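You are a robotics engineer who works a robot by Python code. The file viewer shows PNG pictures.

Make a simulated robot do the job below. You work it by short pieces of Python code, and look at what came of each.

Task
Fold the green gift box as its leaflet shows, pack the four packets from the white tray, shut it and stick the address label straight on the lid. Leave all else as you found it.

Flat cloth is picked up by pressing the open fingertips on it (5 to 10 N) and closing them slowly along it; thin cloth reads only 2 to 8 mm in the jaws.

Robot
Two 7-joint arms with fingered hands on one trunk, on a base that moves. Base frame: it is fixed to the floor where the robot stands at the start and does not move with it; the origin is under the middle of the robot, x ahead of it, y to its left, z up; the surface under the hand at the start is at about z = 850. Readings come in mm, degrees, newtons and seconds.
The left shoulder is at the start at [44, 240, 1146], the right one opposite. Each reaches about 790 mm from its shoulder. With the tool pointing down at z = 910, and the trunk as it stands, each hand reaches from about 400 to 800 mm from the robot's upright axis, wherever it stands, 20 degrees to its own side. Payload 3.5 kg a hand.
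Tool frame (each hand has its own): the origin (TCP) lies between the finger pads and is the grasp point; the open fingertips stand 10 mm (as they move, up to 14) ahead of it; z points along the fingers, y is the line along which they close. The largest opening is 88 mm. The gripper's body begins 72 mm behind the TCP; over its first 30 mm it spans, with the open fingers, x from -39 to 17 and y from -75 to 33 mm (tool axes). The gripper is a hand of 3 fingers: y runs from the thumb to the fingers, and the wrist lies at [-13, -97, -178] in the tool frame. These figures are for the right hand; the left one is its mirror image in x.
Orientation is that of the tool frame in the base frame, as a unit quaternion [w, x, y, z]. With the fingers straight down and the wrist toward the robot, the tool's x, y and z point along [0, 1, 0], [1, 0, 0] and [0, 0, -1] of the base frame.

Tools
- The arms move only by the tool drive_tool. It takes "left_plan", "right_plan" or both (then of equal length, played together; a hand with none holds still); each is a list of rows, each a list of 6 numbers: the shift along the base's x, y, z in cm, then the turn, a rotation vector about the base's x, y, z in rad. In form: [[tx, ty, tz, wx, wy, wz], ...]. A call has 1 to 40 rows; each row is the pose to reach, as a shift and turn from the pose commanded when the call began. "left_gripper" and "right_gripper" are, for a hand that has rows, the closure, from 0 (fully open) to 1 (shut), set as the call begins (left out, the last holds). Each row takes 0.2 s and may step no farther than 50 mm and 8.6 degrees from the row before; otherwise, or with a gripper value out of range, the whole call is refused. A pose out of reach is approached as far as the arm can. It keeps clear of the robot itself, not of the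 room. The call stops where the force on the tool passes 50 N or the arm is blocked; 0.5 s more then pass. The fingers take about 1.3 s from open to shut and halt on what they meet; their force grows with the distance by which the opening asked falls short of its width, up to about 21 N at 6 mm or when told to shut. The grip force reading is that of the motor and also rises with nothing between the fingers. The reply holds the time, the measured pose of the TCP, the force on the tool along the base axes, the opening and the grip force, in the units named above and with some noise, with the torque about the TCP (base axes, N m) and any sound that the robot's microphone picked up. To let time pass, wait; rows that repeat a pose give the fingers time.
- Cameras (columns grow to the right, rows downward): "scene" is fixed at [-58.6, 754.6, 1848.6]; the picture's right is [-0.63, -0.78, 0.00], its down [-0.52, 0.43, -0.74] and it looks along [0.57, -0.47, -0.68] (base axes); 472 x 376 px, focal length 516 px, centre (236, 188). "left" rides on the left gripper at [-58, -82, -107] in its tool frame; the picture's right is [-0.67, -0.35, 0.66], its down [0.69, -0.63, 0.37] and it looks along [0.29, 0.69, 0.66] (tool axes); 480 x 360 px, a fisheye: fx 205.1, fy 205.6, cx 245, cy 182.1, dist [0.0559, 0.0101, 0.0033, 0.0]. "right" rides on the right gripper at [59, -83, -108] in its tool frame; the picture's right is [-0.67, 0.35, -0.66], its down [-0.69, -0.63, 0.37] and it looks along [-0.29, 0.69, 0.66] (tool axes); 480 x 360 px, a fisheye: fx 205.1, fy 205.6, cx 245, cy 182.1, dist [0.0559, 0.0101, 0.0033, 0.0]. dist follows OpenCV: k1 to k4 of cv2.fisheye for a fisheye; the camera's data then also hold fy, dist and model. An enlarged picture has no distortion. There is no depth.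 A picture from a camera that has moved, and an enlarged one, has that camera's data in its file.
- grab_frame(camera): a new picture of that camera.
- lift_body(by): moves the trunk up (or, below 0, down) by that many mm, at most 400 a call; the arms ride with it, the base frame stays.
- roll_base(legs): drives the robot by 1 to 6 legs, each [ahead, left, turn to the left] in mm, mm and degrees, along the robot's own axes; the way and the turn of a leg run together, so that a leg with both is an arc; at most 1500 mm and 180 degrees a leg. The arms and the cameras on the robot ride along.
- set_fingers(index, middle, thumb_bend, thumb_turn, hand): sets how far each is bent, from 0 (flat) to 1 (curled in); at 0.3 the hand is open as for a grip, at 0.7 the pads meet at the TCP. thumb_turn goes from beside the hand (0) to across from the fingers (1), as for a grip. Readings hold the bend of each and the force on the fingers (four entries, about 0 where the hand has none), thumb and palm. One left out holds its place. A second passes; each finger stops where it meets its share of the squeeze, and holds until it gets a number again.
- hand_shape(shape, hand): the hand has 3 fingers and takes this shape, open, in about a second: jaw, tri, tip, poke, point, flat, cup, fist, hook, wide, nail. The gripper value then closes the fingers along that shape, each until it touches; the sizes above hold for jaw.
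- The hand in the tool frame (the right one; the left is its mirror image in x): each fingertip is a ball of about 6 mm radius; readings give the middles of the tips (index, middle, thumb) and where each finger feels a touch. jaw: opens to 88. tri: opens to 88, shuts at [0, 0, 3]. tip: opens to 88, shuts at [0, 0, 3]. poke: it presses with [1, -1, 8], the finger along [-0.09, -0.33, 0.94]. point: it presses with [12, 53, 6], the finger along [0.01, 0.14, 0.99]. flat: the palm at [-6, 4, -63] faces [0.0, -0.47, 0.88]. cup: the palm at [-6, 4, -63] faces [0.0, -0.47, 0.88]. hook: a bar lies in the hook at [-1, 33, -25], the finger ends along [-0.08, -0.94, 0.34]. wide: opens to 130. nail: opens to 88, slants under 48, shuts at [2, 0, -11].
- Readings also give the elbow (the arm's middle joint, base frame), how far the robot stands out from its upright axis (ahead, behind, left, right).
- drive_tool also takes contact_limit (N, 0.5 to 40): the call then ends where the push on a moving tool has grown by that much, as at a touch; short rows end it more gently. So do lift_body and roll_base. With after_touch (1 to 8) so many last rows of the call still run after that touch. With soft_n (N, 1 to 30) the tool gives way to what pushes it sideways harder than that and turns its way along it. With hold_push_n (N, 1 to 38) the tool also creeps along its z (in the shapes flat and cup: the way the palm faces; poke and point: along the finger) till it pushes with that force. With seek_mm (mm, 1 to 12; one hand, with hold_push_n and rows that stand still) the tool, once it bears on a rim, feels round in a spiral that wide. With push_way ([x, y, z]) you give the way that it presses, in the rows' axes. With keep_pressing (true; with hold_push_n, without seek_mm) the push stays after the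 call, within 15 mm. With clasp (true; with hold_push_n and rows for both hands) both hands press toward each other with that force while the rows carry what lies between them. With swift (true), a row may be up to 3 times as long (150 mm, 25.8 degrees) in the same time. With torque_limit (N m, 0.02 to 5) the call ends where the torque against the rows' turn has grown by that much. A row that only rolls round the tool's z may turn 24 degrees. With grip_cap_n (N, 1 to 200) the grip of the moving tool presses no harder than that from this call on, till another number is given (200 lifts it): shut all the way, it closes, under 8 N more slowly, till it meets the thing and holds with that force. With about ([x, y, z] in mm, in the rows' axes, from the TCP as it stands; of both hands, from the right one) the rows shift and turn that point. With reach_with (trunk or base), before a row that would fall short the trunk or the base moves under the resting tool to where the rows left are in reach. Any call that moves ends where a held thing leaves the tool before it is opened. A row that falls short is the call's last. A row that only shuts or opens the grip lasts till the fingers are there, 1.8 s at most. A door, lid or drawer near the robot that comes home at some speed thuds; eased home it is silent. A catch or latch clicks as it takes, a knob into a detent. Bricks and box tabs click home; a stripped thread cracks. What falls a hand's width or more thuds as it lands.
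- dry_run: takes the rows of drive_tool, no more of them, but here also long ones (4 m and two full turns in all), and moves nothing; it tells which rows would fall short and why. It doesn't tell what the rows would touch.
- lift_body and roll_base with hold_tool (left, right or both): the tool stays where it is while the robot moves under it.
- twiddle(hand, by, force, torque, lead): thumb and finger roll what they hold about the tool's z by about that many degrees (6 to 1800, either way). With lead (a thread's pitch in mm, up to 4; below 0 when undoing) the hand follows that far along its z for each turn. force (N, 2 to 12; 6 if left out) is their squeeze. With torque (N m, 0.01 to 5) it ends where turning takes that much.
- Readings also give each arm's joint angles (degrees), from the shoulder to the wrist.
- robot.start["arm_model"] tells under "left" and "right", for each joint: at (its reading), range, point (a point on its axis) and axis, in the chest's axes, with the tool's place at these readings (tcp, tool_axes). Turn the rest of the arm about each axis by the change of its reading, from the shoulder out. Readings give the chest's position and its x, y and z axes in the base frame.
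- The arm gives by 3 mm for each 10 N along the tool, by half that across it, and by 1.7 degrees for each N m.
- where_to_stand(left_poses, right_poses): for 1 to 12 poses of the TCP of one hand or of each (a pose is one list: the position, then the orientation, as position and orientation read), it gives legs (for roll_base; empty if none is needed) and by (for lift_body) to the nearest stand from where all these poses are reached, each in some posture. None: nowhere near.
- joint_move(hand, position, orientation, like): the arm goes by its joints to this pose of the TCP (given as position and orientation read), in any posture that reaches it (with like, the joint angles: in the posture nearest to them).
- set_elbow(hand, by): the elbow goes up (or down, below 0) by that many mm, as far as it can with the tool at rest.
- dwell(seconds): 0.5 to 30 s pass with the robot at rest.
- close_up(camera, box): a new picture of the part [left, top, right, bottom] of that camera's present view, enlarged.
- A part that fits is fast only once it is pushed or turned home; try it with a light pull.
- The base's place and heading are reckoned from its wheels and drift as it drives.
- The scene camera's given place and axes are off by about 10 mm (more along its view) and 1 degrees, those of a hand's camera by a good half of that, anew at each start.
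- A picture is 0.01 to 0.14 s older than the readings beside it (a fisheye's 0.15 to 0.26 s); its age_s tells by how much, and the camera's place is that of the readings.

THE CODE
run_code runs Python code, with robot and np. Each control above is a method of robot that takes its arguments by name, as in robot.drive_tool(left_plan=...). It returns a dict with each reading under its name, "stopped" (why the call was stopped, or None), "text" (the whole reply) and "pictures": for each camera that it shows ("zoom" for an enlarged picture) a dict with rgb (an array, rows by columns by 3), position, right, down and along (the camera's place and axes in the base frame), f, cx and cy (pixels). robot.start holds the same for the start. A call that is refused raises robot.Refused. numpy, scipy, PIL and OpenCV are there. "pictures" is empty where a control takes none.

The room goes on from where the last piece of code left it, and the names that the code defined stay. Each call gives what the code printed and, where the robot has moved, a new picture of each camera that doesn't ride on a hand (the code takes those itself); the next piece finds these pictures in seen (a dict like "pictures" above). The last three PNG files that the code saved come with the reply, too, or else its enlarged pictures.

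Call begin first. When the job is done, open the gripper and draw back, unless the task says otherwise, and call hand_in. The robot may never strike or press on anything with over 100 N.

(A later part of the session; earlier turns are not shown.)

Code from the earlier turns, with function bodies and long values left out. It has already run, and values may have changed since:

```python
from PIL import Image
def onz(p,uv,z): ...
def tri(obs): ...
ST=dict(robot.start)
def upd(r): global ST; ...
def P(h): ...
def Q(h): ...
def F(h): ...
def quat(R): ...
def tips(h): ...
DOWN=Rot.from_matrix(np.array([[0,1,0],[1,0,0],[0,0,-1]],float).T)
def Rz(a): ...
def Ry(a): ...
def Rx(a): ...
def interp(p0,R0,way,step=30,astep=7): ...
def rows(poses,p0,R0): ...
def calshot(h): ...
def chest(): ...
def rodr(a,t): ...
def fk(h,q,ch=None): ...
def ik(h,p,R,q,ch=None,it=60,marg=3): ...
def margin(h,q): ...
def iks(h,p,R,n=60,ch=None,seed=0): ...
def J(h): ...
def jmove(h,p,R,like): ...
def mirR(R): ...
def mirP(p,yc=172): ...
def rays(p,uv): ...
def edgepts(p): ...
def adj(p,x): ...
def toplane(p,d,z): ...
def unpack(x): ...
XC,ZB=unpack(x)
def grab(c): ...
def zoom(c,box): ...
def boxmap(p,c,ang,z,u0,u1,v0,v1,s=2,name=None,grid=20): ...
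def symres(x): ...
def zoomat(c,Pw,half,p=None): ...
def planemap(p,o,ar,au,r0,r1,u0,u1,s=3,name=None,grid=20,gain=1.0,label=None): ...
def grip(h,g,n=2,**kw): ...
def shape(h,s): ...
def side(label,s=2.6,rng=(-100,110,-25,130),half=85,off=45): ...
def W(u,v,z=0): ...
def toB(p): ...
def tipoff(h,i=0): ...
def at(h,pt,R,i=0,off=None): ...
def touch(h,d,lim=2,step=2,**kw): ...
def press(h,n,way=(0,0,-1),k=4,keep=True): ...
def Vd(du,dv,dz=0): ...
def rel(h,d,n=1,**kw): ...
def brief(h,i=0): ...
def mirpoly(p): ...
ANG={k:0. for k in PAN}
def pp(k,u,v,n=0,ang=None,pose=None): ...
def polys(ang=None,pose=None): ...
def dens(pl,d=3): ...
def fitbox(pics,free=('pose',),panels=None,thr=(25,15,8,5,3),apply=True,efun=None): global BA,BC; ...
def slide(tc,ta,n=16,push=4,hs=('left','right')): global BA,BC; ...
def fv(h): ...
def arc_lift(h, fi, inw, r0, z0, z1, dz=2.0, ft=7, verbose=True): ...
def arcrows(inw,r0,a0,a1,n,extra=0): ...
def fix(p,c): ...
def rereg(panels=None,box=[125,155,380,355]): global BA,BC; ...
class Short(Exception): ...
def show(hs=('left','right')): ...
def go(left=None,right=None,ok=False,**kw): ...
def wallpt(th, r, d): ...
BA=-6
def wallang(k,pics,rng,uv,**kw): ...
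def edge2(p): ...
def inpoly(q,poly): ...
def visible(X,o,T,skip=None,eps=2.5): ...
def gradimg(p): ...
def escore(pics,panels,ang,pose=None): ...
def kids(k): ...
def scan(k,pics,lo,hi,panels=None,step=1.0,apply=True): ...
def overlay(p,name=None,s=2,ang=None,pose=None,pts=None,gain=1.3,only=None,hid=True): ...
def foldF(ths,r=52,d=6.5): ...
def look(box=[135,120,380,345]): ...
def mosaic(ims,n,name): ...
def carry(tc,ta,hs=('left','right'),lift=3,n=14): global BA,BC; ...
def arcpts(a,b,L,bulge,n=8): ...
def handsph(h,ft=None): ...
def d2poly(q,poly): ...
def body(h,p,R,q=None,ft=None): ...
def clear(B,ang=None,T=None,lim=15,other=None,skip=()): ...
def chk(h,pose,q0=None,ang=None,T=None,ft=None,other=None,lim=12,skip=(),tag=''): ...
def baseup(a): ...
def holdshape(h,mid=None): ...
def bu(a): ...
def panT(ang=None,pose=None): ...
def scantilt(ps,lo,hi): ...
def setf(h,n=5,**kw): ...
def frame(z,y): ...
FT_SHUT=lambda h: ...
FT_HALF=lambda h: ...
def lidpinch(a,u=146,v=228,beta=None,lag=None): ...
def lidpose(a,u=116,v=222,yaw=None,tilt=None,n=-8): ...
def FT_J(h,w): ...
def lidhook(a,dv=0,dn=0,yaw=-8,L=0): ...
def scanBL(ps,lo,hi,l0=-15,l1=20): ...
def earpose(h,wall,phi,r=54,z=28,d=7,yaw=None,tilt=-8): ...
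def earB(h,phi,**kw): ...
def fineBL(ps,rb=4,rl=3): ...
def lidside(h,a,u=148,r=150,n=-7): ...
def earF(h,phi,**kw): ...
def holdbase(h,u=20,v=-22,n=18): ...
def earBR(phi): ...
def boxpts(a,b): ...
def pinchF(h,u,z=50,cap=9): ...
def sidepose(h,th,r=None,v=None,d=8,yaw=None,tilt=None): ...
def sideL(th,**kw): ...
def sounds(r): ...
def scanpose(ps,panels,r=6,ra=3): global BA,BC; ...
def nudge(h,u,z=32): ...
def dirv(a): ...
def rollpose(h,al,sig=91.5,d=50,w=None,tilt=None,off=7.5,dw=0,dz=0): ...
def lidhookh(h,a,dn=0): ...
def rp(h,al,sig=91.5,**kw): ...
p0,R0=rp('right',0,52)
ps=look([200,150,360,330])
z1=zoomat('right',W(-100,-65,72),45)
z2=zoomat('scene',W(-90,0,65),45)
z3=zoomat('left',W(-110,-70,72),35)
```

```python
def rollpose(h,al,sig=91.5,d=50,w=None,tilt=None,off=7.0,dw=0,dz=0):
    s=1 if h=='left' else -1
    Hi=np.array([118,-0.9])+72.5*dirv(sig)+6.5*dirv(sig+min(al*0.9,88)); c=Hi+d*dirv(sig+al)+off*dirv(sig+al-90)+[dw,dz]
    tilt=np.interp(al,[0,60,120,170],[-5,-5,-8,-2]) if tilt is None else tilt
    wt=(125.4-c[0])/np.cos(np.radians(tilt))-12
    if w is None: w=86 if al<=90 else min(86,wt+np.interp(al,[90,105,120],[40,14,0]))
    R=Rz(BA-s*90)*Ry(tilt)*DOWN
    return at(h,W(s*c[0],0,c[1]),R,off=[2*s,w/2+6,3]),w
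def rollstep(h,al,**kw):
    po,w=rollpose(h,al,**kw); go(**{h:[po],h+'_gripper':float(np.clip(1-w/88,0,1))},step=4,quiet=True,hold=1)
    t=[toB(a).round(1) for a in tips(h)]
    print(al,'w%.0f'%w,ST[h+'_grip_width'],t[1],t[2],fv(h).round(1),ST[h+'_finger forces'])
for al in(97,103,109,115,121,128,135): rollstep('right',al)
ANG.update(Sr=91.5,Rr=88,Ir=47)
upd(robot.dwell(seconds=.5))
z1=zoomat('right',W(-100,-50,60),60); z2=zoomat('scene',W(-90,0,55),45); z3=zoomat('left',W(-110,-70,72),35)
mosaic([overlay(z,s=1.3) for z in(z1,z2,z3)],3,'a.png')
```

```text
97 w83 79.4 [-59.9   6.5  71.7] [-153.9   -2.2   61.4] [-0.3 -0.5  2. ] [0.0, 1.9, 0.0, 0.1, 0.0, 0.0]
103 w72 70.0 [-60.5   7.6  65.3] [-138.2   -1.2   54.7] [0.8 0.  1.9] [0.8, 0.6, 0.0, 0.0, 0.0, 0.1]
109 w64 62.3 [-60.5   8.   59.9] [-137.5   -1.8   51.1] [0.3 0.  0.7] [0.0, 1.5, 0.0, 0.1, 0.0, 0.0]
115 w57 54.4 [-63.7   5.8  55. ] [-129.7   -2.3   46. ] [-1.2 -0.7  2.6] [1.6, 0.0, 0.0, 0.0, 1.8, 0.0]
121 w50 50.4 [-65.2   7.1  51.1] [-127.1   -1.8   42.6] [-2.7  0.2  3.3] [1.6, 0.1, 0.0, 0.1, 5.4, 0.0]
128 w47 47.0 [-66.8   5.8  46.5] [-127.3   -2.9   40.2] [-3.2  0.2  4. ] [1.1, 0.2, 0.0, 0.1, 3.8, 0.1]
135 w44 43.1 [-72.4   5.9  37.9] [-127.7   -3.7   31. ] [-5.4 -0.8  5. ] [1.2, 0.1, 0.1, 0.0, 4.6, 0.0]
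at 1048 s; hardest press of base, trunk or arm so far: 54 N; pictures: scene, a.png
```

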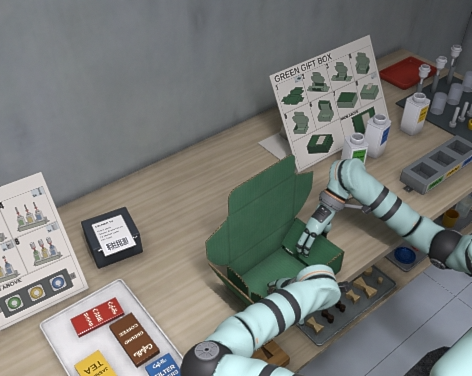

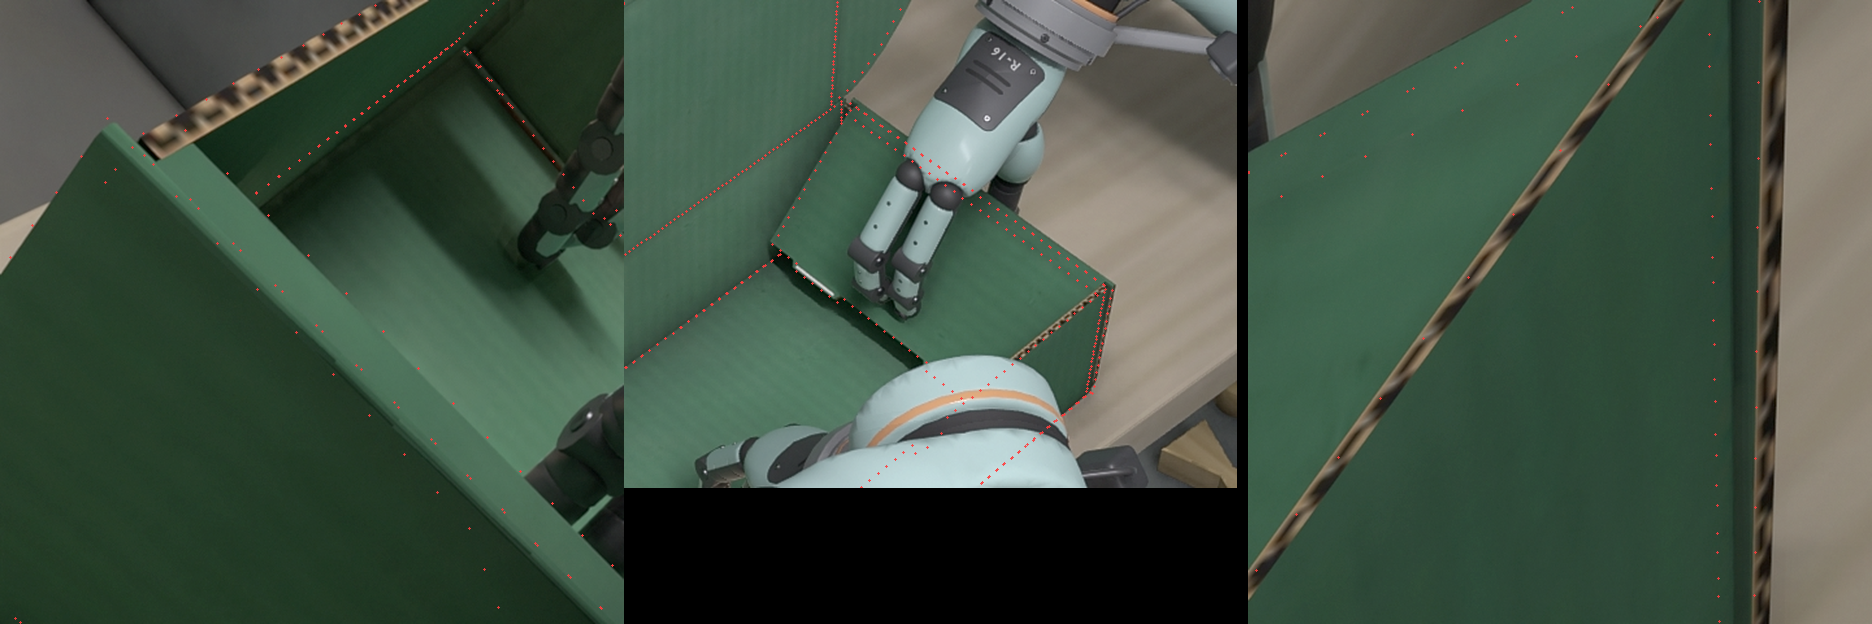

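```python
z1=zoomat('right',W(-112,-68,70),30); z2=zoomat('scene',W(-108,-50,66),32); z3=zoomat('scene',W(-108,55,66),32)
mosaic([Image.fromarray((255*(z['rgb']/255.)**(1/1.5)).astype(np.uint8)).resize((int(z['rgb'].shape[1]*1.9),int(z['rgb'].shape[0]*1.9)),Image.LANCZOS) for z in(z1,z2)],2,'a.png')
```

```text
at 1048 s; hardest press of base, trunk or arm so far: 54 N; pictures: a.png
```

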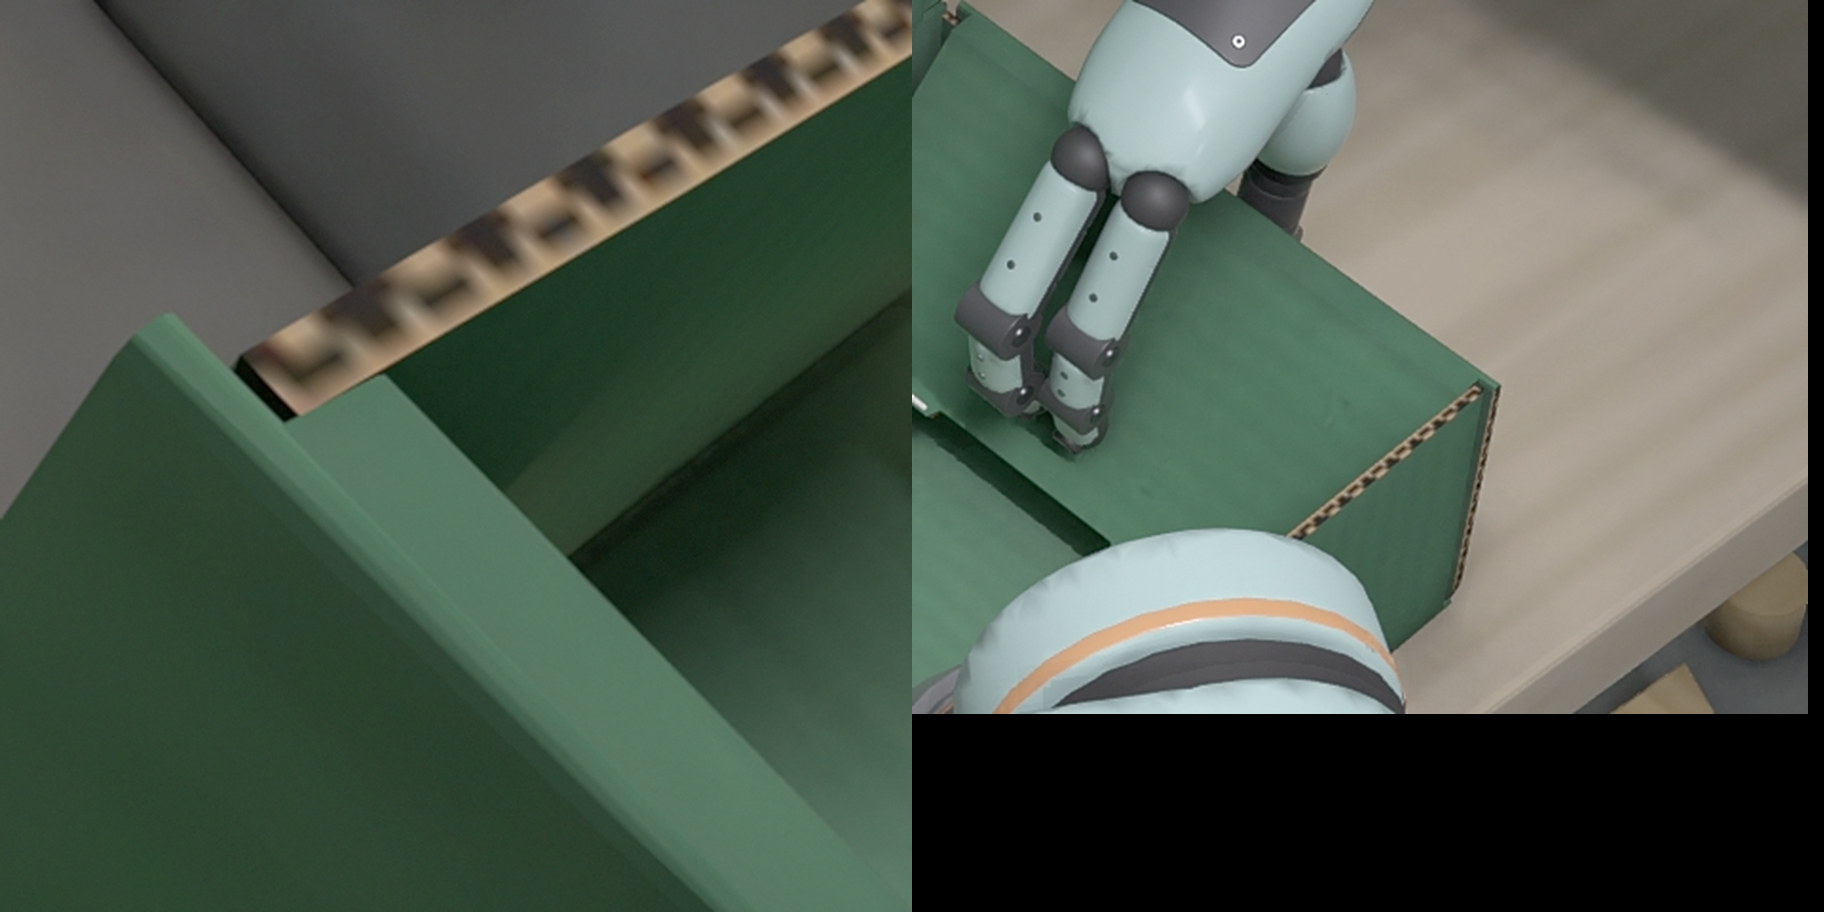

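```python
upd(robot.drive_tool(right_plan=[[0]*6],grip_cap_n=14))
for al in(142,149,156,162,167,172,176):
    rollstep('right',al,dw=1.5)
    if np.linalg.norm(F('right'))>12 or max(ST['right_finger forces'])>11: break
upd(robot.dwell(seconds=.5))
z2=zoomat('scene',W(-100,0,35),45); z1=zoomat('right',W(-112,-40,40),60)
mosaic([overlay(z,s=1.9,ang={**ANG,'Ir':al-88}) for z in(z1,z2)],2,'a.png')
```

```text
142 w38 34.5 [-80.1   6.3  36.2] [-127.   -3.   32.] [-5.7  0.9  1.2] [1.6, 0.1, 0.0, 0.1, 7.2, 0.0]
149 w33 37.1 [-77.2   6.2  31.9] [-127.1   -2.4   29. ] [-4.2  0.1  5.5] [1.5, 0.0, 0.0, 0.0, 5.3, 0.1]
156 w28 29.9 [-87.9   6.8  30.4] [-126.8   -3.5   27.3] [-6.2 -1.1  6.2] [1.9, 0.0, 0.1, 0.1, 8.4, 0.0]
162 w23 25.8 [-93.8   7.7  27.5] [-127.9   -1.5   25.9] [-8.8 -0.9  8.2] [4.0, 0.7, 0.0, 0.0, 12.9, 0.0]
at 1053 s; hardest press of base, trunk or arm so far: 54 N; pictures: scene, a.png
```

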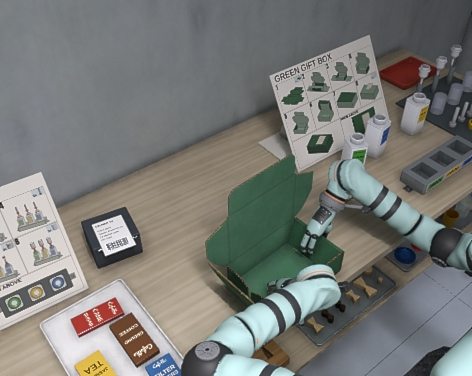

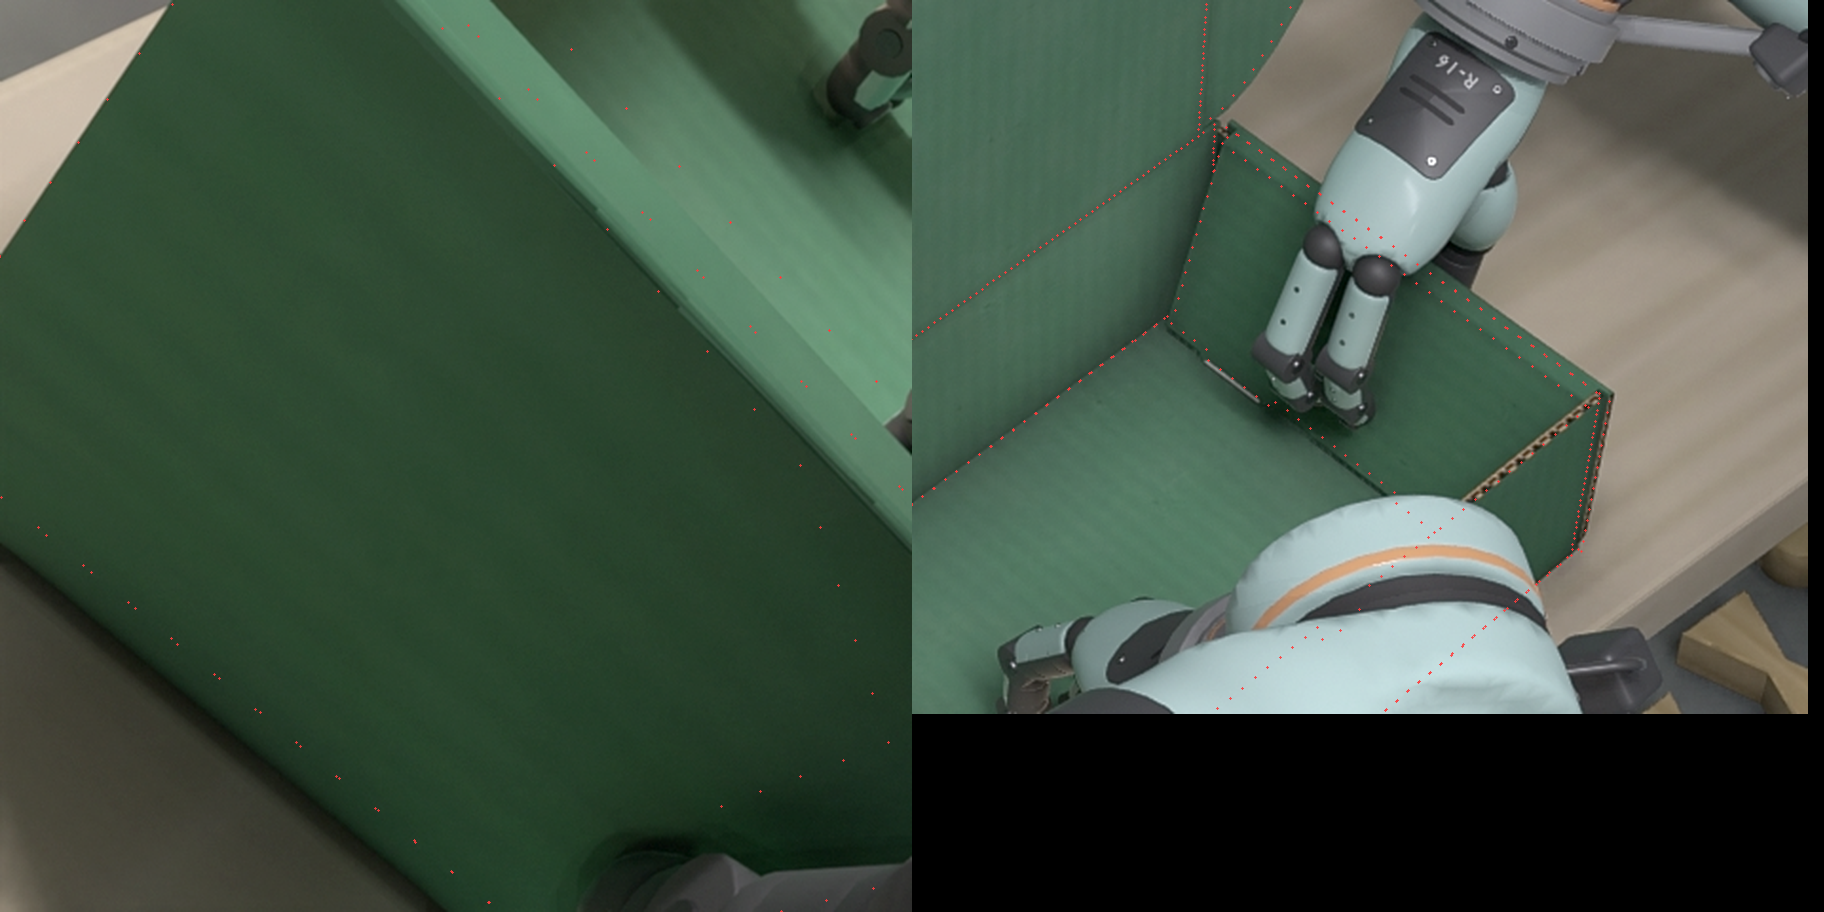

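```python
dw=4.0
for al in(163,168,172,176,179):
    rollstep('right',al,dw=dw,dz=1.5)
    dw+=float(np.clip((-fv('right')[0]-1.5)*0.3,-1.5,1.5))
    if np.linalg.norm(F('right'))>14: break
print(dw)
upd(robot.dwell(seconds=.5))
z2=zoomat('scene',W(-100,0,35),45); z1=zoomat('right',W(-112,-40,40),60)
mosaic([overlay(z,s=1.9,ang={**ANG,'Ir':al-88}) for z in(z1,z2)],2,'a.png')
```

```text
163 w20 25.0 [-92.7   7.8  26.3] [-126.7   -2.1   25.3] [-8.1  0.4  8.4] [4.6, 0.7, 0.0, 0.1, 13.7, 0.1]
168 w14 25.1 [-92.5   7.6  26.9] [-127.1   -2.1   25.1] [-3.6  1.3  6.9] [6.5, 2.1, 0.0, 0.0, 11.7, 0.1]
172 w10 25.9 [-97.1   8.1  26.4] [-127.   -1.   26.] [1.7 1.8 6.8] [8.0, 4.0, 0.0, 0.0, 9.0, 0.0]
176 w8 22.6 [-97.4   7.5  26.3] [-127.2   -1.6   24.8] [ 5.4  5.4 10.8] [9.9, 6.6, 0.0, 0.0, 9.8, 0.1]
179 w7 22.9 [-96.6   4.5  25.3] [-126.3   -4.5   27.4] [ 9.3  6.2 13.9] [12.5, 8.0, 0.0, 0.1, 8.9, 0.0]
2.153635870522196
at 1058 s; hardest press of base, trunk or arm so far: 54 N; pictures: scene, a.png
```

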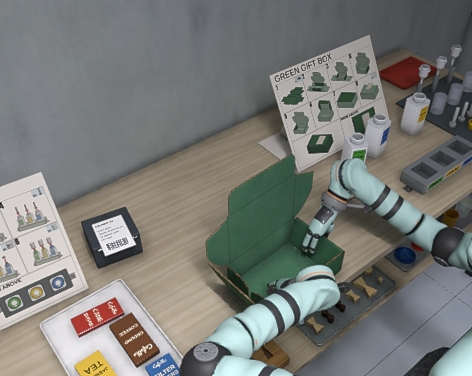

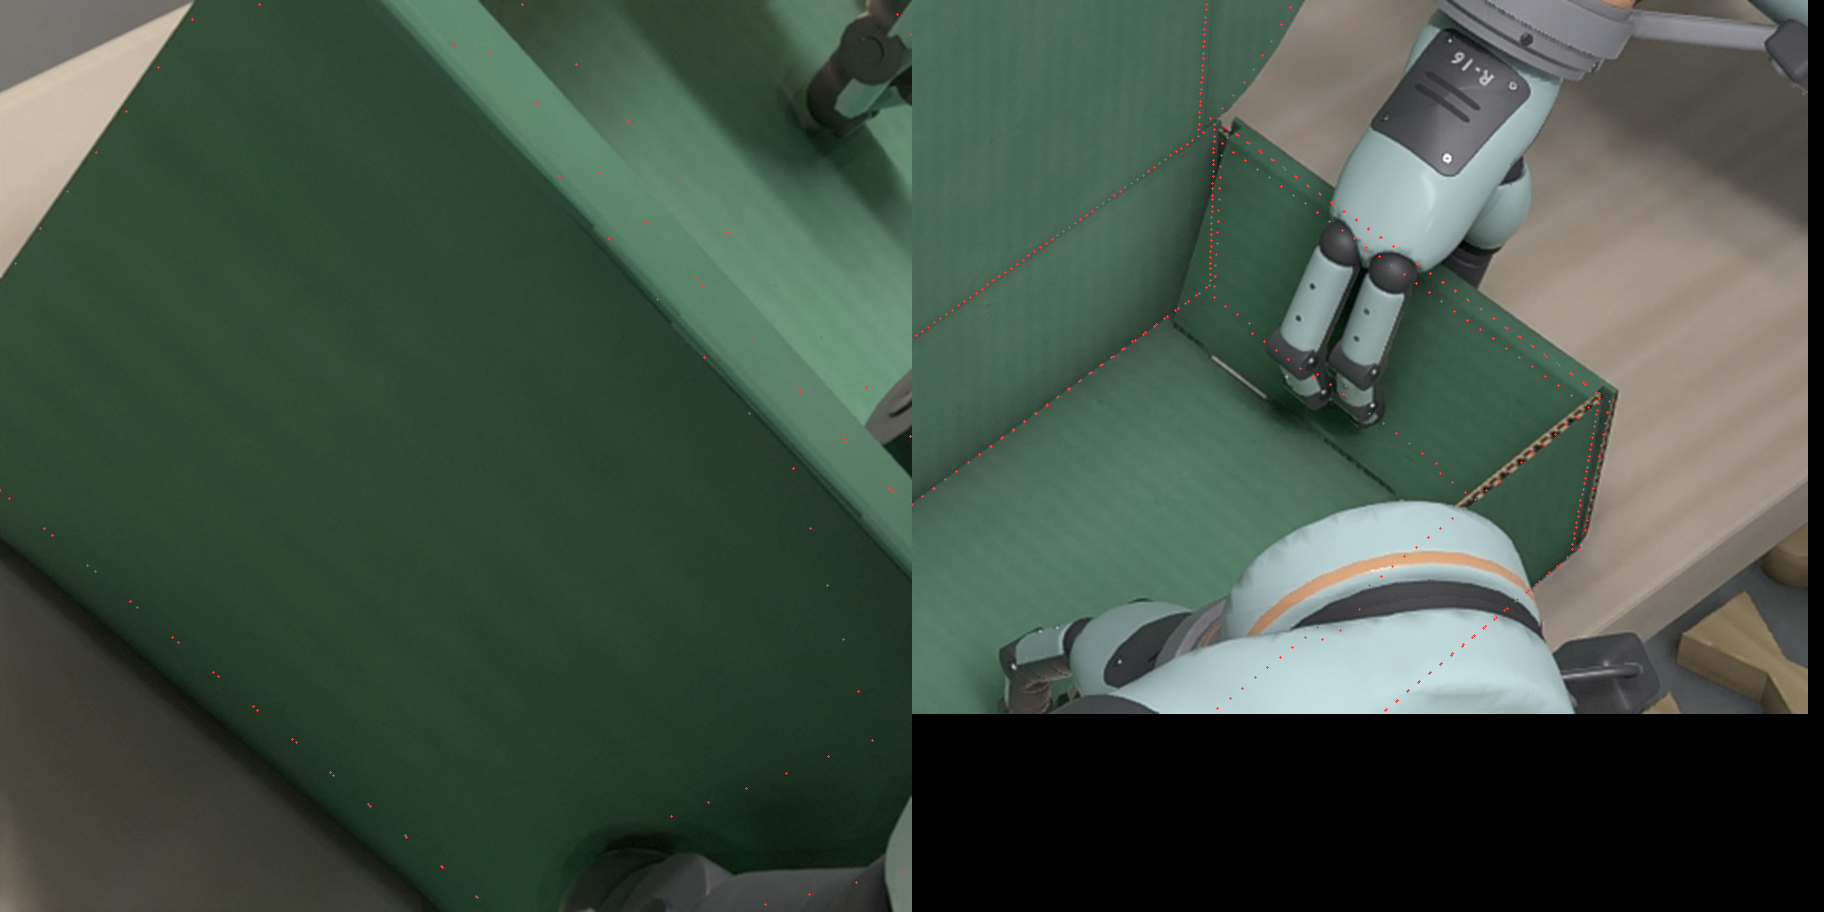

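```python
def st(h): 
    t=[toB(a).round(1) for a in tips(h)]; print(ST[h+'_grip_width'],t[1],t[2],fv(h).round(1),ST[h+'_finger forces'],ST[h+'_grasp_force'])
def balance(h,target=(0,0,0),gain=(0.2,0.2,0.25),n=1,lim=2.0,**kw):
    for k in range(n):
        f=fv(h)-np.array(target); d=np.clip(f*np.array(gain),-lim,lim)
        r=rel(h,Vd(*d),2,**kw); sounds(r); st(h)
balance('right',target=(0,0,-2),n=4)
r=grip('right',1.0,grip_cap_n=200); st('right')
balance('right',target=(0,0,-4),n=3)
z2=zoomat('scene',W(-100,0,35),45); z1=zoomat('right',W(-112,-55,60),45)
mosaic([overlay(z,s=1.9,ang={**ANG,'Ir':91}) for z in(z1,z2)],2,'a.png')
```

```text
23.1 [-96.4   5.   25.6] [-127.8   -3.6   27.1] [6.7 1.8 9. ] [10.6, 7.1, 0.1, 0.0, 8.7, 0.0] 14.1
22.3 [-97.1   8.6  27.2] [-127.9   -1.8   25.9] [4.1 0.8 4.4] [8.7, 5.4, 0.0, 0.1, 9.1, 0.0] 13.6
21.9 [-97.    8.7  27.4] [-127.9   -1.9   26.6] [4.2 1.1 3.4] [8.5, 5.2, 0.0, 0.0, 9.0, 0.1] 13.9
21.8 [-96.    7.4  27.4] [-126.5   -1.8   27.2] [ 3.  -1.   0.2] [7.6, 4.6, 0.0, 0.0, 9.2, 0.0] 14.2
19.3 [-98.9   8.7  28.6] [-126.9   -1.7   26.2] [ 1.9 -1.6 -0.4] [11.5, 5.9, 0.1, 0.0, 15.4, 0.0] 20.4
17.6 [-100.     7.4   28.3] [-127.9   -1.8   26.6] [ 0.4 -1.   0.5] [8.9, 5.2, 0.0, 0.1, 14.8, 0.1] 20.9
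14.4 [-103.2    6.5   29.8] [-127.2   -2.5   27.9] [-1.2  0.3 -0.4] [8.7, 5.5, 0.0, 0.0, 16.3, 0.0] 20.8
14.3 [-104.9    5.4   31.8] [-128.7   -2.7   29. ] [-1.8  2.  -0.4] [8.4, 5.2, 0.1, 0.0, 15.8, 0.0] 20.7
at 1064 s; hardest press of base, trunk or arm so far: 54 N; pictures: scene, a.png
```

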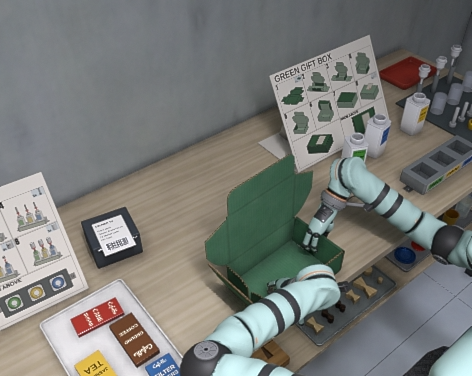

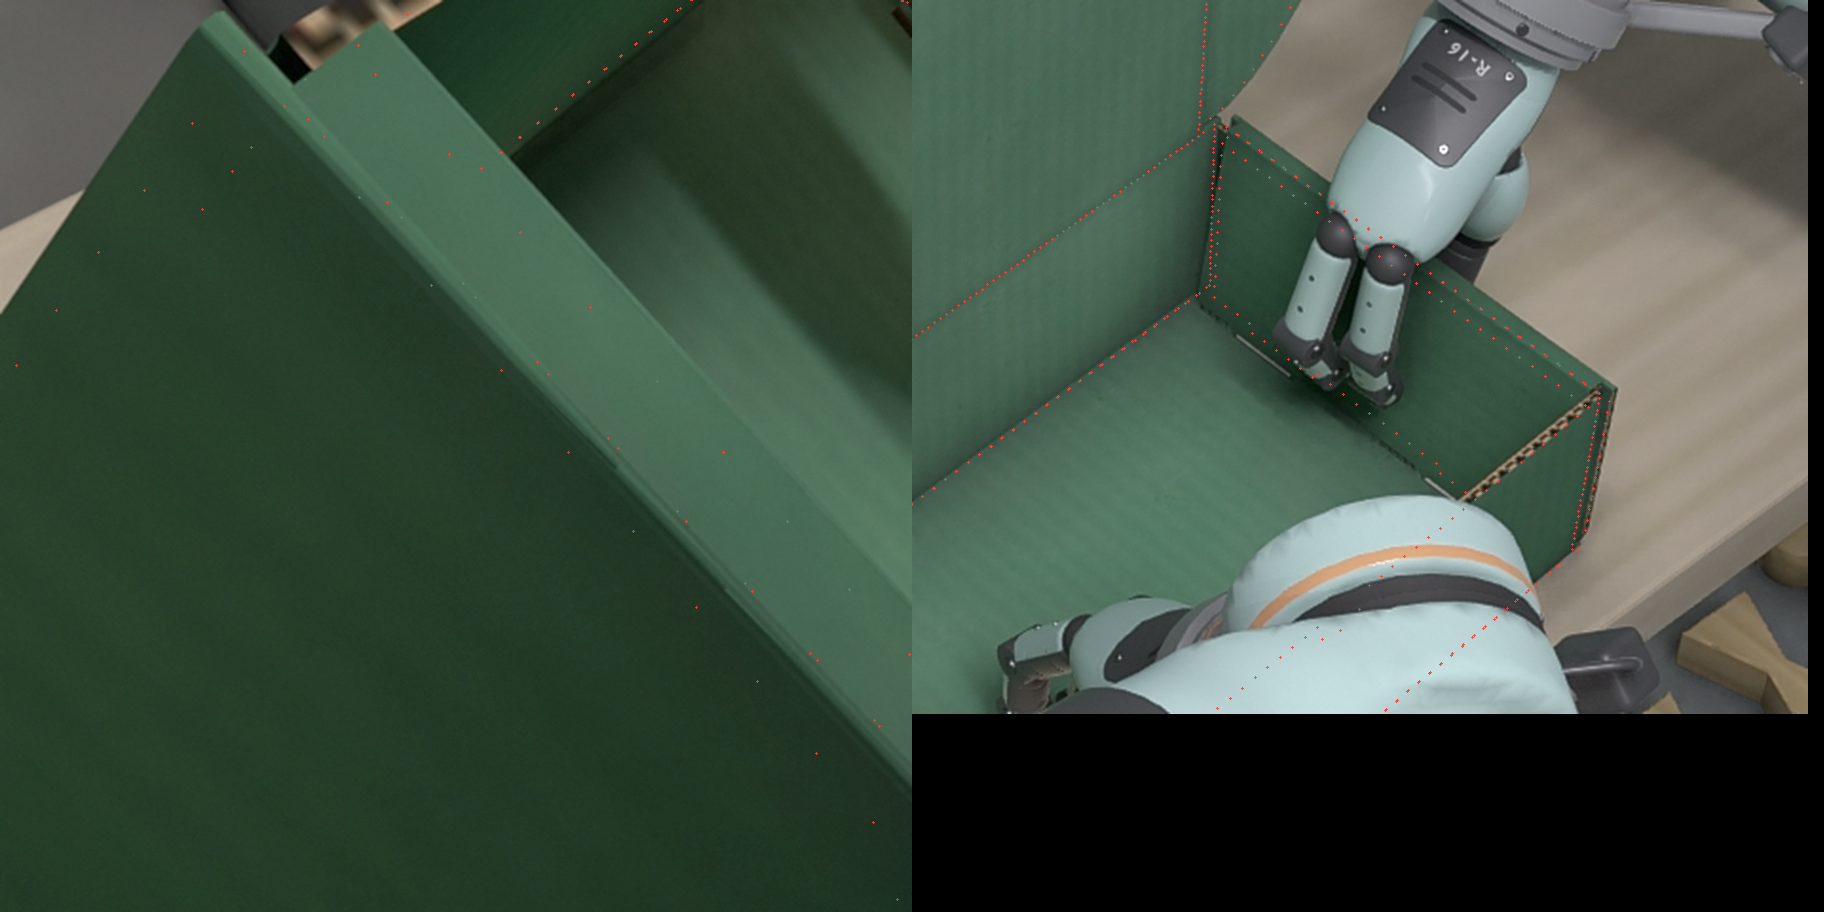

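```python
r=robot.dwell(seconds=0.5)
print(r['text'])
```

```text
time_s: 1064.9
left_position: [400.8, 233.6, 865.6]
left_orientation: [-0.017, 0.738, 0.674, -0.012]
left_force: [-3.8, 1.7, 20.0]
left_mean force: [-3.4, 1.31, 19.63]
left_still pressing with: 18
left_ft_torque: [0.06, -0.97, 0.08]
left_grip_width: 80.1
left_grasp_force: 0.0
left_shape: jaw
left_bend: [0.32, 0.32, 0.34, 0.98]
left_finger forces: [0.0, 20.4, 0.0, 0.0, 0.1, 0.0]
left_fingertips: [[-4.9, 47.9, 3.3], [9.3, 47.6, 4.1], [0.7, -48.4, 2.0]]
left_touch: [-, [6.6, 50.1, 10.1], -]
left_joint angles: [79.8, 46.9, -79.3, 120.1, 70.8, -97.3, 120.4]
left_elbow: [285.2, 537.3, 1094.7]
right_position: [474.4, 62.0, 885.2]
right_orientation: [-0.002, -0.023, 1.0, 0.011]
right_force: [2.1, -1.5, 0.4]
right_mean force: [1.86, -2.17, 0.12]
right_ft_torque: [-0.03, 0.0, -0.02]
right_grip_width: 13.6
right_grasp_force: 20.6
right_shape: jaw
right_bend: [0.68, 0.69, 0.63, 1.0]
right_finger forces: [8.0, 4.9, 0.0, 0.1, 15.4, 0.0]
right_fingertips: [[5.6, 9.6, 3.3], [-8.7, 9.5, -0.1], [0.2, -11.9, 1.4]]
right_touch: [[5.4, 6.1, 2.9], [-9.3, 6.4, 1.0], [0.5, -9.6, 1.7]]
right_joint angles: [53.7, 22.1, -11.9, 79.9, 110.5, -122.6, -14.1]
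right_elbow: [242.8, -134.4, 953.5]
trunk travel left (down, up): [-213.0, 242.0]
robot x, y, heading: [-61.9, 170.4, -0.1]
stands out: [608.0, 262.0, 429.0, 373.0]
chest position: [-45.4, 169.3, 1133.7]
chest axes: [[0.9876, -0.0038, -0.1569], [0.0039, 1.0, 0.0005], [0.1569, -0.0011, 0.9876]]
hardest press of base, trunk or arm so far: 54 N
stops so far: 1
at 1065 s; hardest press of base, trunk or arm so far: 54 N; pictures: scene
```

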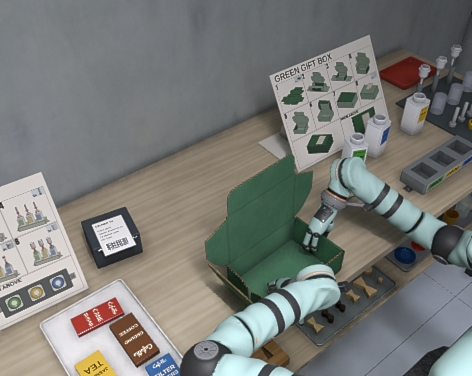

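```python
upd(r)
ims=look([270,190,370,290])
import inspect
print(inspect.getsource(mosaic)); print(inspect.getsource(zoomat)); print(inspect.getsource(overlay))
z1=zoomat('left',W(-108,0,10),60)
z2=zoomat('right',W(-108,0,5),110)
mosaic(ims+[z1,z2],3,'m.png')
print([toB(a).round(1) for a in tips('right')])
```

```text
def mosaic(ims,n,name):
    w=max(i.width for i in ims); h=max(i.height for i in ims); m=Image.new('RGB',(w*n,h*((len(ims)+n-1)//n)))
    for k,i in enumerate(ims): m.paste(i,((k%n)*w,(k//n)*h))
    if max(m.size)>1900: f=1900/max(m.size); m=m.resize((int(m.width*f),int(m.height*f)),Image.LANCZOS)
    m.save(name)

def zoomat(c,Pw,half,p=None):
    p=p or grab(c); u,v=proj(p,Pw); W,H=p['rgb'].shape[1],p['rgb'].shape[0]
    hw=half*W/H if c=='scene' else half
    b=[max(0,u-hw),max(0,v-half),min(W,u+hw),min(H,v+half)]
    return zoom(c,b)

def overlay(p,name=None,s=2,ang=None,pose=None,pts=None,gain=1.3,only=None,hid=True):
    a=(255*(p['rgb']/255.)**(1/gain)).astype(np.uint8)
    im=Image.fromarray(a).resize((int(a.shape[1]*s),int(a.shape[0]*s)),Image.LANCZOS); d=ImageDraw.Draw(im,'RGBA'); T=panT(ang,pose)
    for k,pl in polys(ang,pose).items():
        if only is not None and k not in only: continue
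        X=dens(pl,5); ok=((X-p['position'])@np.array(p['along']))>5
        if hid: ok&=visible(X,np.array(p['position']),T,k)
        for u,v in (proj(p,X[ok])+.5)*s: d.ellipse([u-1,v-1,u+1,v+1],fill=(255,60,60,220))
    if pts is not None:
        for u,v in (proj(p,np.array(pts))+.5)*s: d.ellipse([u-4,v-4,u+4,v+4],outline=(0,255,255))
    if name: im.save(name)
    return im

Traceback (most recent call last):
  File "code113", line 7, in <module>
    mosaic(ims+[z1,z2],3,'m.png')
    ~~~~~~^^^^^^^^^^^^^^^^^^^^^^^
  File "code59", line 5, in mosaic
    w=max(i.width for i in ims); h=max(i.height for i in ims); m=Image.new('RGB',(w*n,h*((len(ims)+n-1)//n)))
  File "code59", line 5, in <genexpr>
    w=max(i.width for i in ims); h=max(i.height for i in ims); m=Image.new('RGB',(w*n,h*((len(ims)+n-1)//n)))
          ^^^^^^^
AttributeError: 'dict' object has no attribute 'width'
at 1065 s; hardest press of base, trunk or arm so far: 54 N; pictures: scene, 911_zoom.png, 915_zoom.png, 917_zoom.png
```

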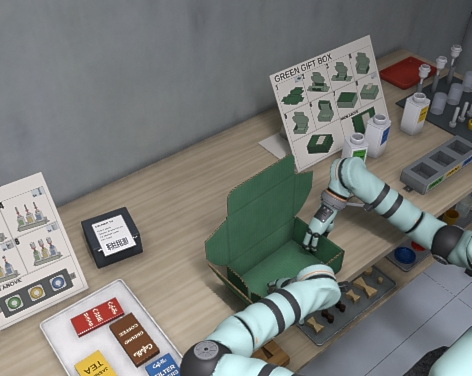

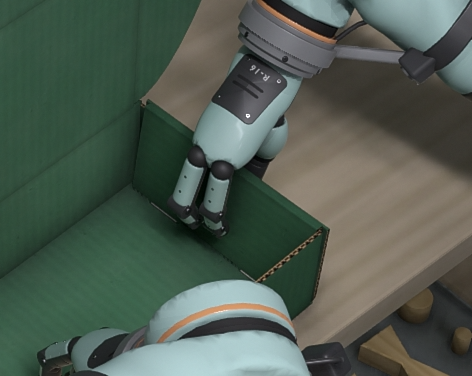

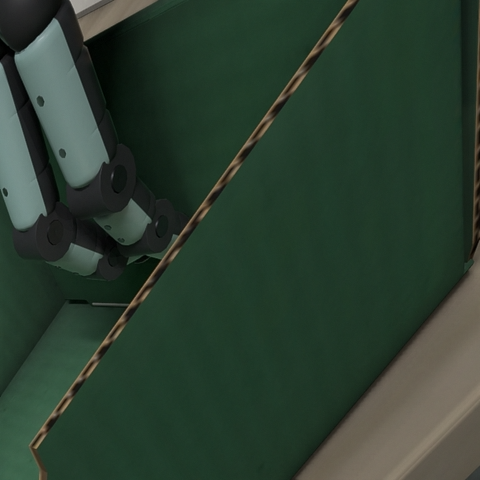

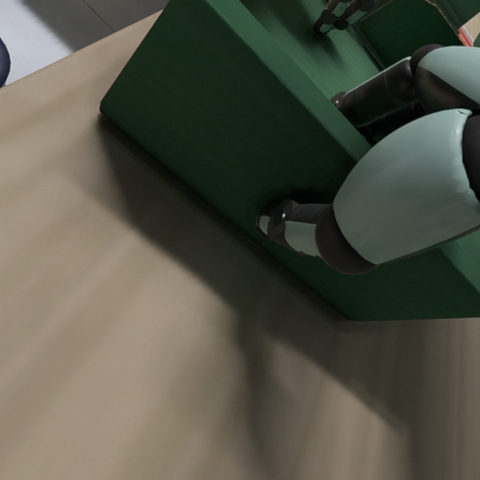

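```python
z1=zoomat('left',W(-110,40,3),22)
z2=zoomat('scene',W(-110,0,10),30)
def img(p,gain=1.5,s=2):
    a=(255*(p['rgb']/255.)**(1/gain)).astype(np.uint8)
    return Image.fromarray(a).resize((int(a.shape[1]*s),int(a.shape[0]*s)),Image.LANCZOS)
mosaic([img(z1,1.8,1.6),img(z2,1.8,2)],2,'m.png')
print([toB(a).round(1) for a in tips('right')])
```

```text
[array([-106.5,   -8.4,   28.9]), array([-106.7,    5.9,   32.2]), array([-128. ,   -3. ,   30.3])]
at 1065 s; hardest press of base, trunk or arm so far: 54 N; pictures: m.png
```

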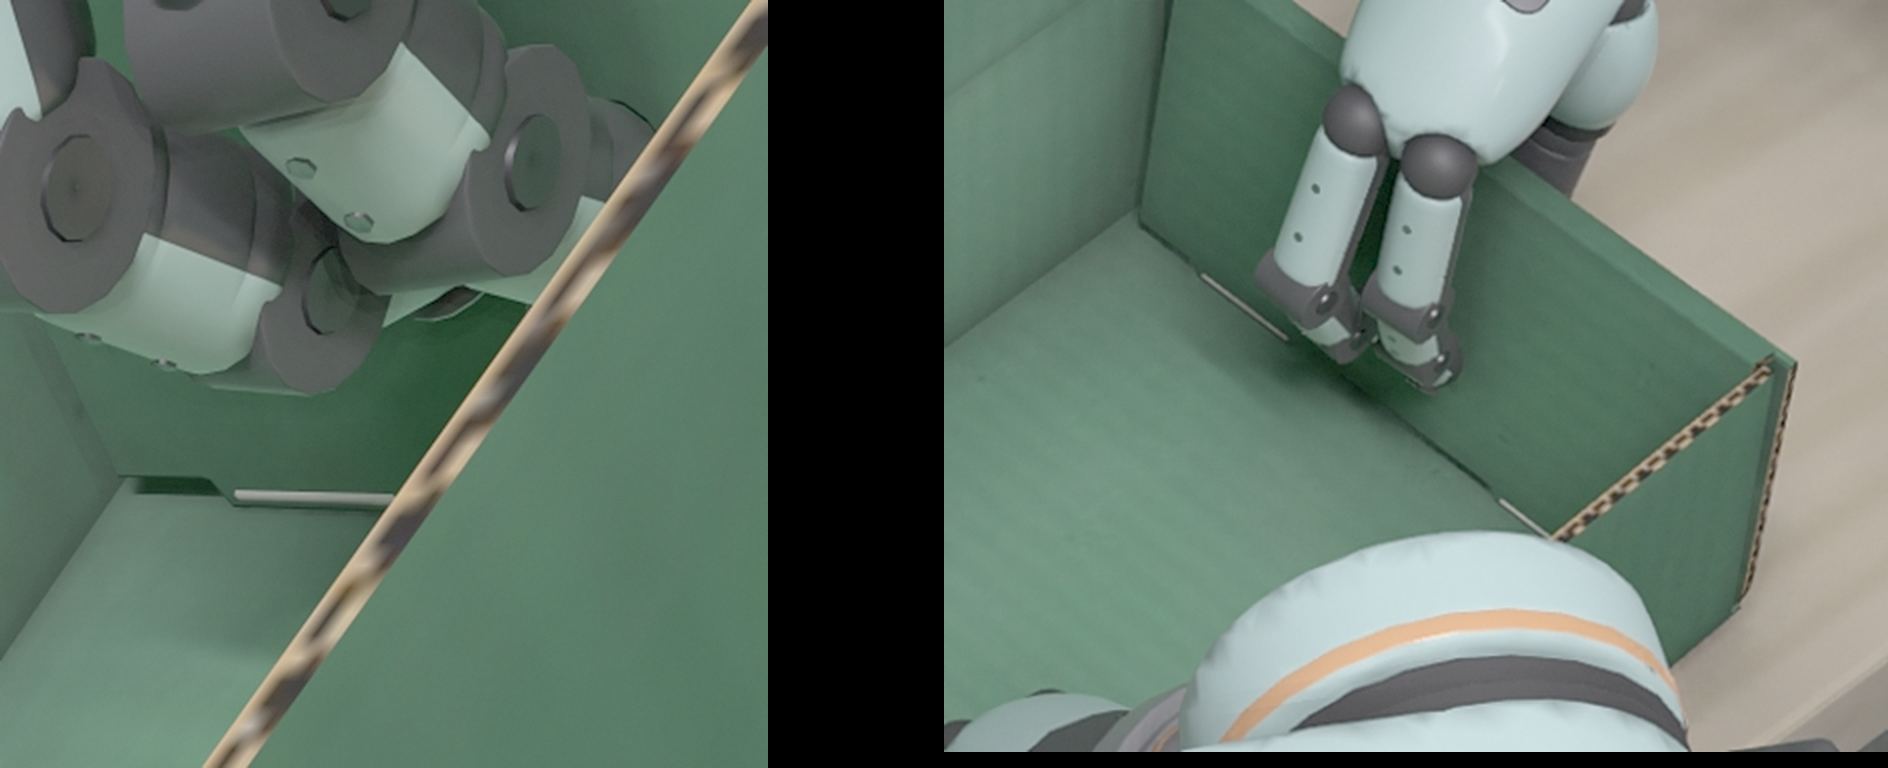

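```python
def ptsB(p,uvs,z,s=1): return [toB(onz(p,np.array(uv)/s,ZB+z)).round(1) for uv in uvs]
```

```text
at 1065 s; hardest press of base, trunk or arm so far: 54 N; pictures: none, as the robot has not moved
```

```python
print(ptsB(z1,[(236,496),(390,499)],1.5,1.6), ptsB(z1,[(233,505),(390,510)],0,1.6), ptsB(z1,[(120,476),(210,477)],3,1.6),ptsB(z1,[(135,492),(215,494)],0,1.6))
print(ptsB(z2,[(1203-944,277),(1287-944,340),(1500-944,502),(1553-944,540)],1.5,2))
print(ptsB(z2,[(1772-944,357),(1796-944,364)],72,2), ptsB(z2,[(1740-944,605)],0,2))
mosaic([overlay(z1,s=1.6,ang=dict(ANG,Sr=88,Rr=88,Ir=88)),overlay(z2,ang=dict(ANG,Sr=88,Rr=88,Ir=88))],2,'m.png')
```

```text
[array([-104.5,   55.2,    1.5]), array([-104.7,   32.8,    1.5])] [array([-104.9,   57.1,    0. ]), array([-104.9,   33.9,    0. ])] [array([-105.1,   74. ,    3. ]), array([-105.2,   58.9,    3. ])] [array([-106. ,   74.8,    0. ]), array([-106. ,   61.2,    0. ])]
[array([-104.6,   52.8,    1.5]), array([-104.6,   29.6,    1.5]), array([-104.2,  -27.7,    1.5]), array([-104.6,  -41.1,    1.5])]
[array([-119. ,  -72.4,   72. ]), array([-121. ,  -76.6,   72. ])] [array([-120.2,  -75.9,    0. ])]
at 1065 s; hardest press of base, trunk or arm so far: 54 N; pictures: m.png
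```

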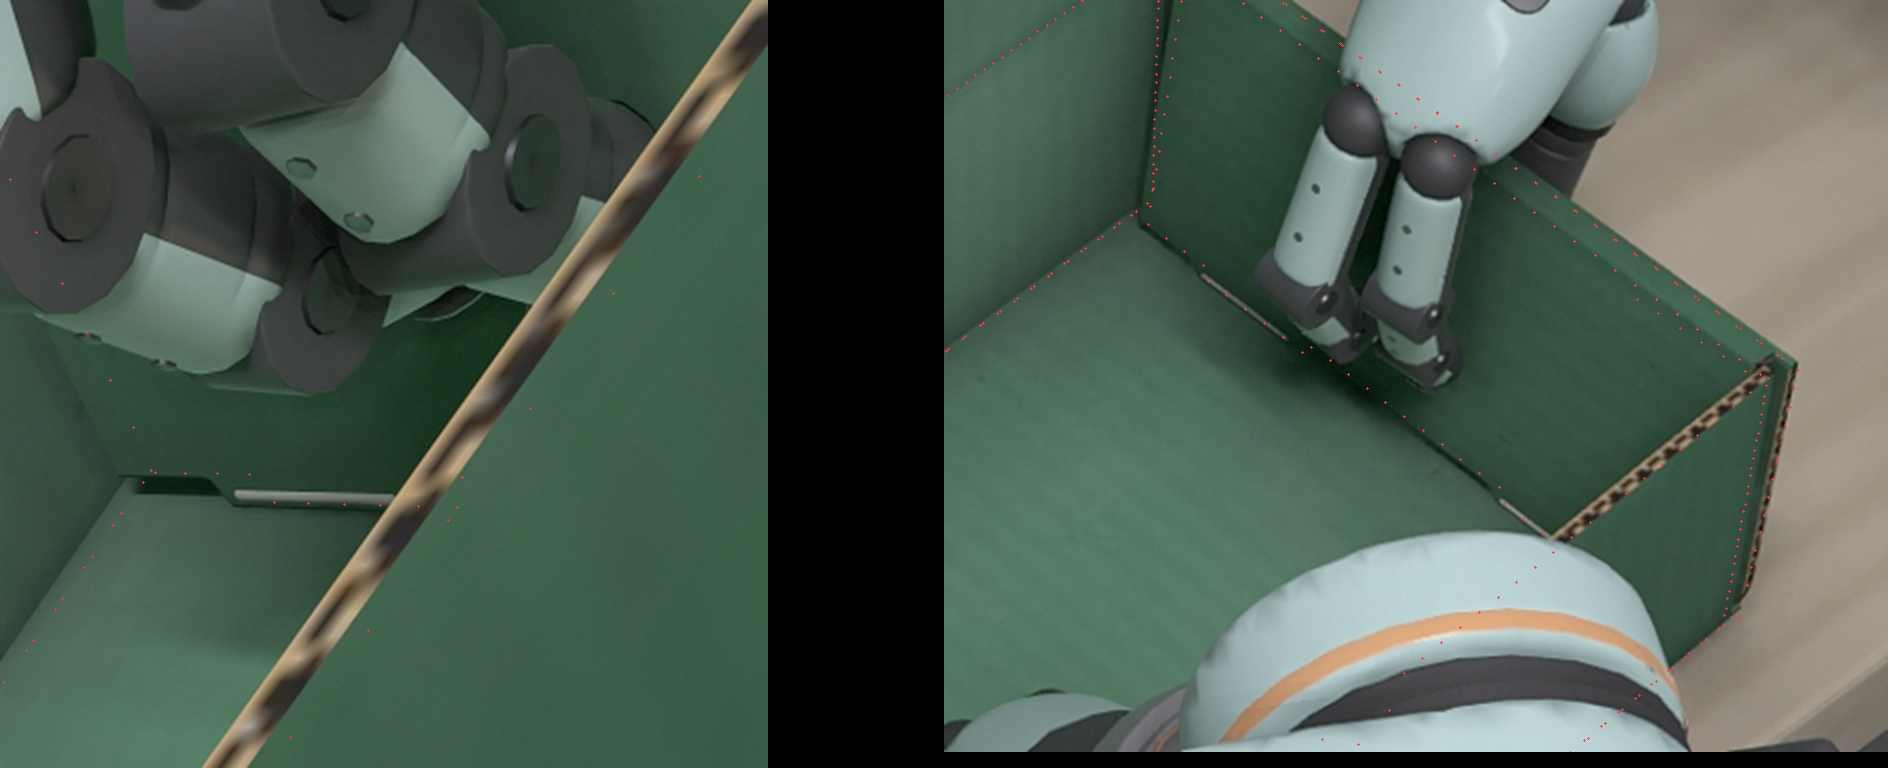

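```python
grip('right',1-24/88,n=4); st('right')
r=touch('right',(0,0,-18),2.5); st('right')
print(ST['right_finger forces'], ST['right_grip_width'])
```

```text
23.5 [-97.3   6.5  29. ] [-134.5   -1.9   28.8] [-0.8  0.1 -0.6] [0.1, 0.1, 0.0, 0.0, 0.1, 0.0] 0.1
right p [473.9  64.9 867.7] tip [-96.1  -8.4  10.9] F [ 0.3  0.  -0.1] w 23.5 ff [0.0, 0.1, 0.1, 0.0, 0.0, 0.0] j [52, 20, -10, 78, 107, -122, -17] elb [236, -124, 946]
23.5 [-95.3   5.1  11.8] [-132.5   -3.2   11.6] [ 0.3  0.  -0.1] [0.0, 0.1, 0.1, 0.0, 0.0, 0.0] 0.1
[0.0, 0.1, 0.1, 0.0, 0.0, 0.0] 23.5
at 1070 s; hardest press of base, trunk or arm so far: 54 N; pictures: scene
```

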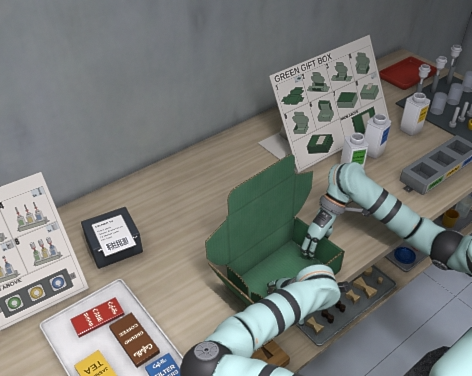

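```python
rel('right',Vd(-1.5,0,0),2)
r=grip('right',1,n=8); st('right'); print(r['text'][-400:])
for k in range(2):
    balance('right',target=(0,0,-2))
```

```text
8.7 [-109.8    5.3   12.2] [-126.8   -3.4   12.1] [-4.1 -0.8 -0.2] [9.4, 3.8, 0.1, 0.0, 17.3, 0.0] 20.9
8.6, 944.8]
right joints allow a turn about the tool's z of: [140.0, -210.0]
trunk travel left (down, up): [-213.0, 242.0]
robot x, y, heading: [-61.9, 170.4, -0.1]
stands out: [610.0, 262.0, 429.0, 365.0]
chest position: [-44.3, 170.1, 1135.3]
chest axes: [[0.9878, -0.0037, -0.1559], [0.0039, 1.0, 0.0007], [0.1559, -0.0013, 0.9878]]
hardest press of base, trunk or arm so far: 54 N
stops so far: 1
9.1 [-109.9    5.4   12.2] [-126.9   -3.3   12.1] [-3.1 -0.7  0.1] [9.8, 3.9, 0.0, 0.0, 16.7, 0.1] 21.1
9.1 [-110.3    4.9   12.5] [-127.3   -3.8   12.4] [-2.4  2.1 -2.4] [10.1, 4.0, 0.1, 0.0, 15.9, 0.0] 21.0
at 1075 s; hardest press of base, trunk or arm so far: 54 N; pictures: scene
```

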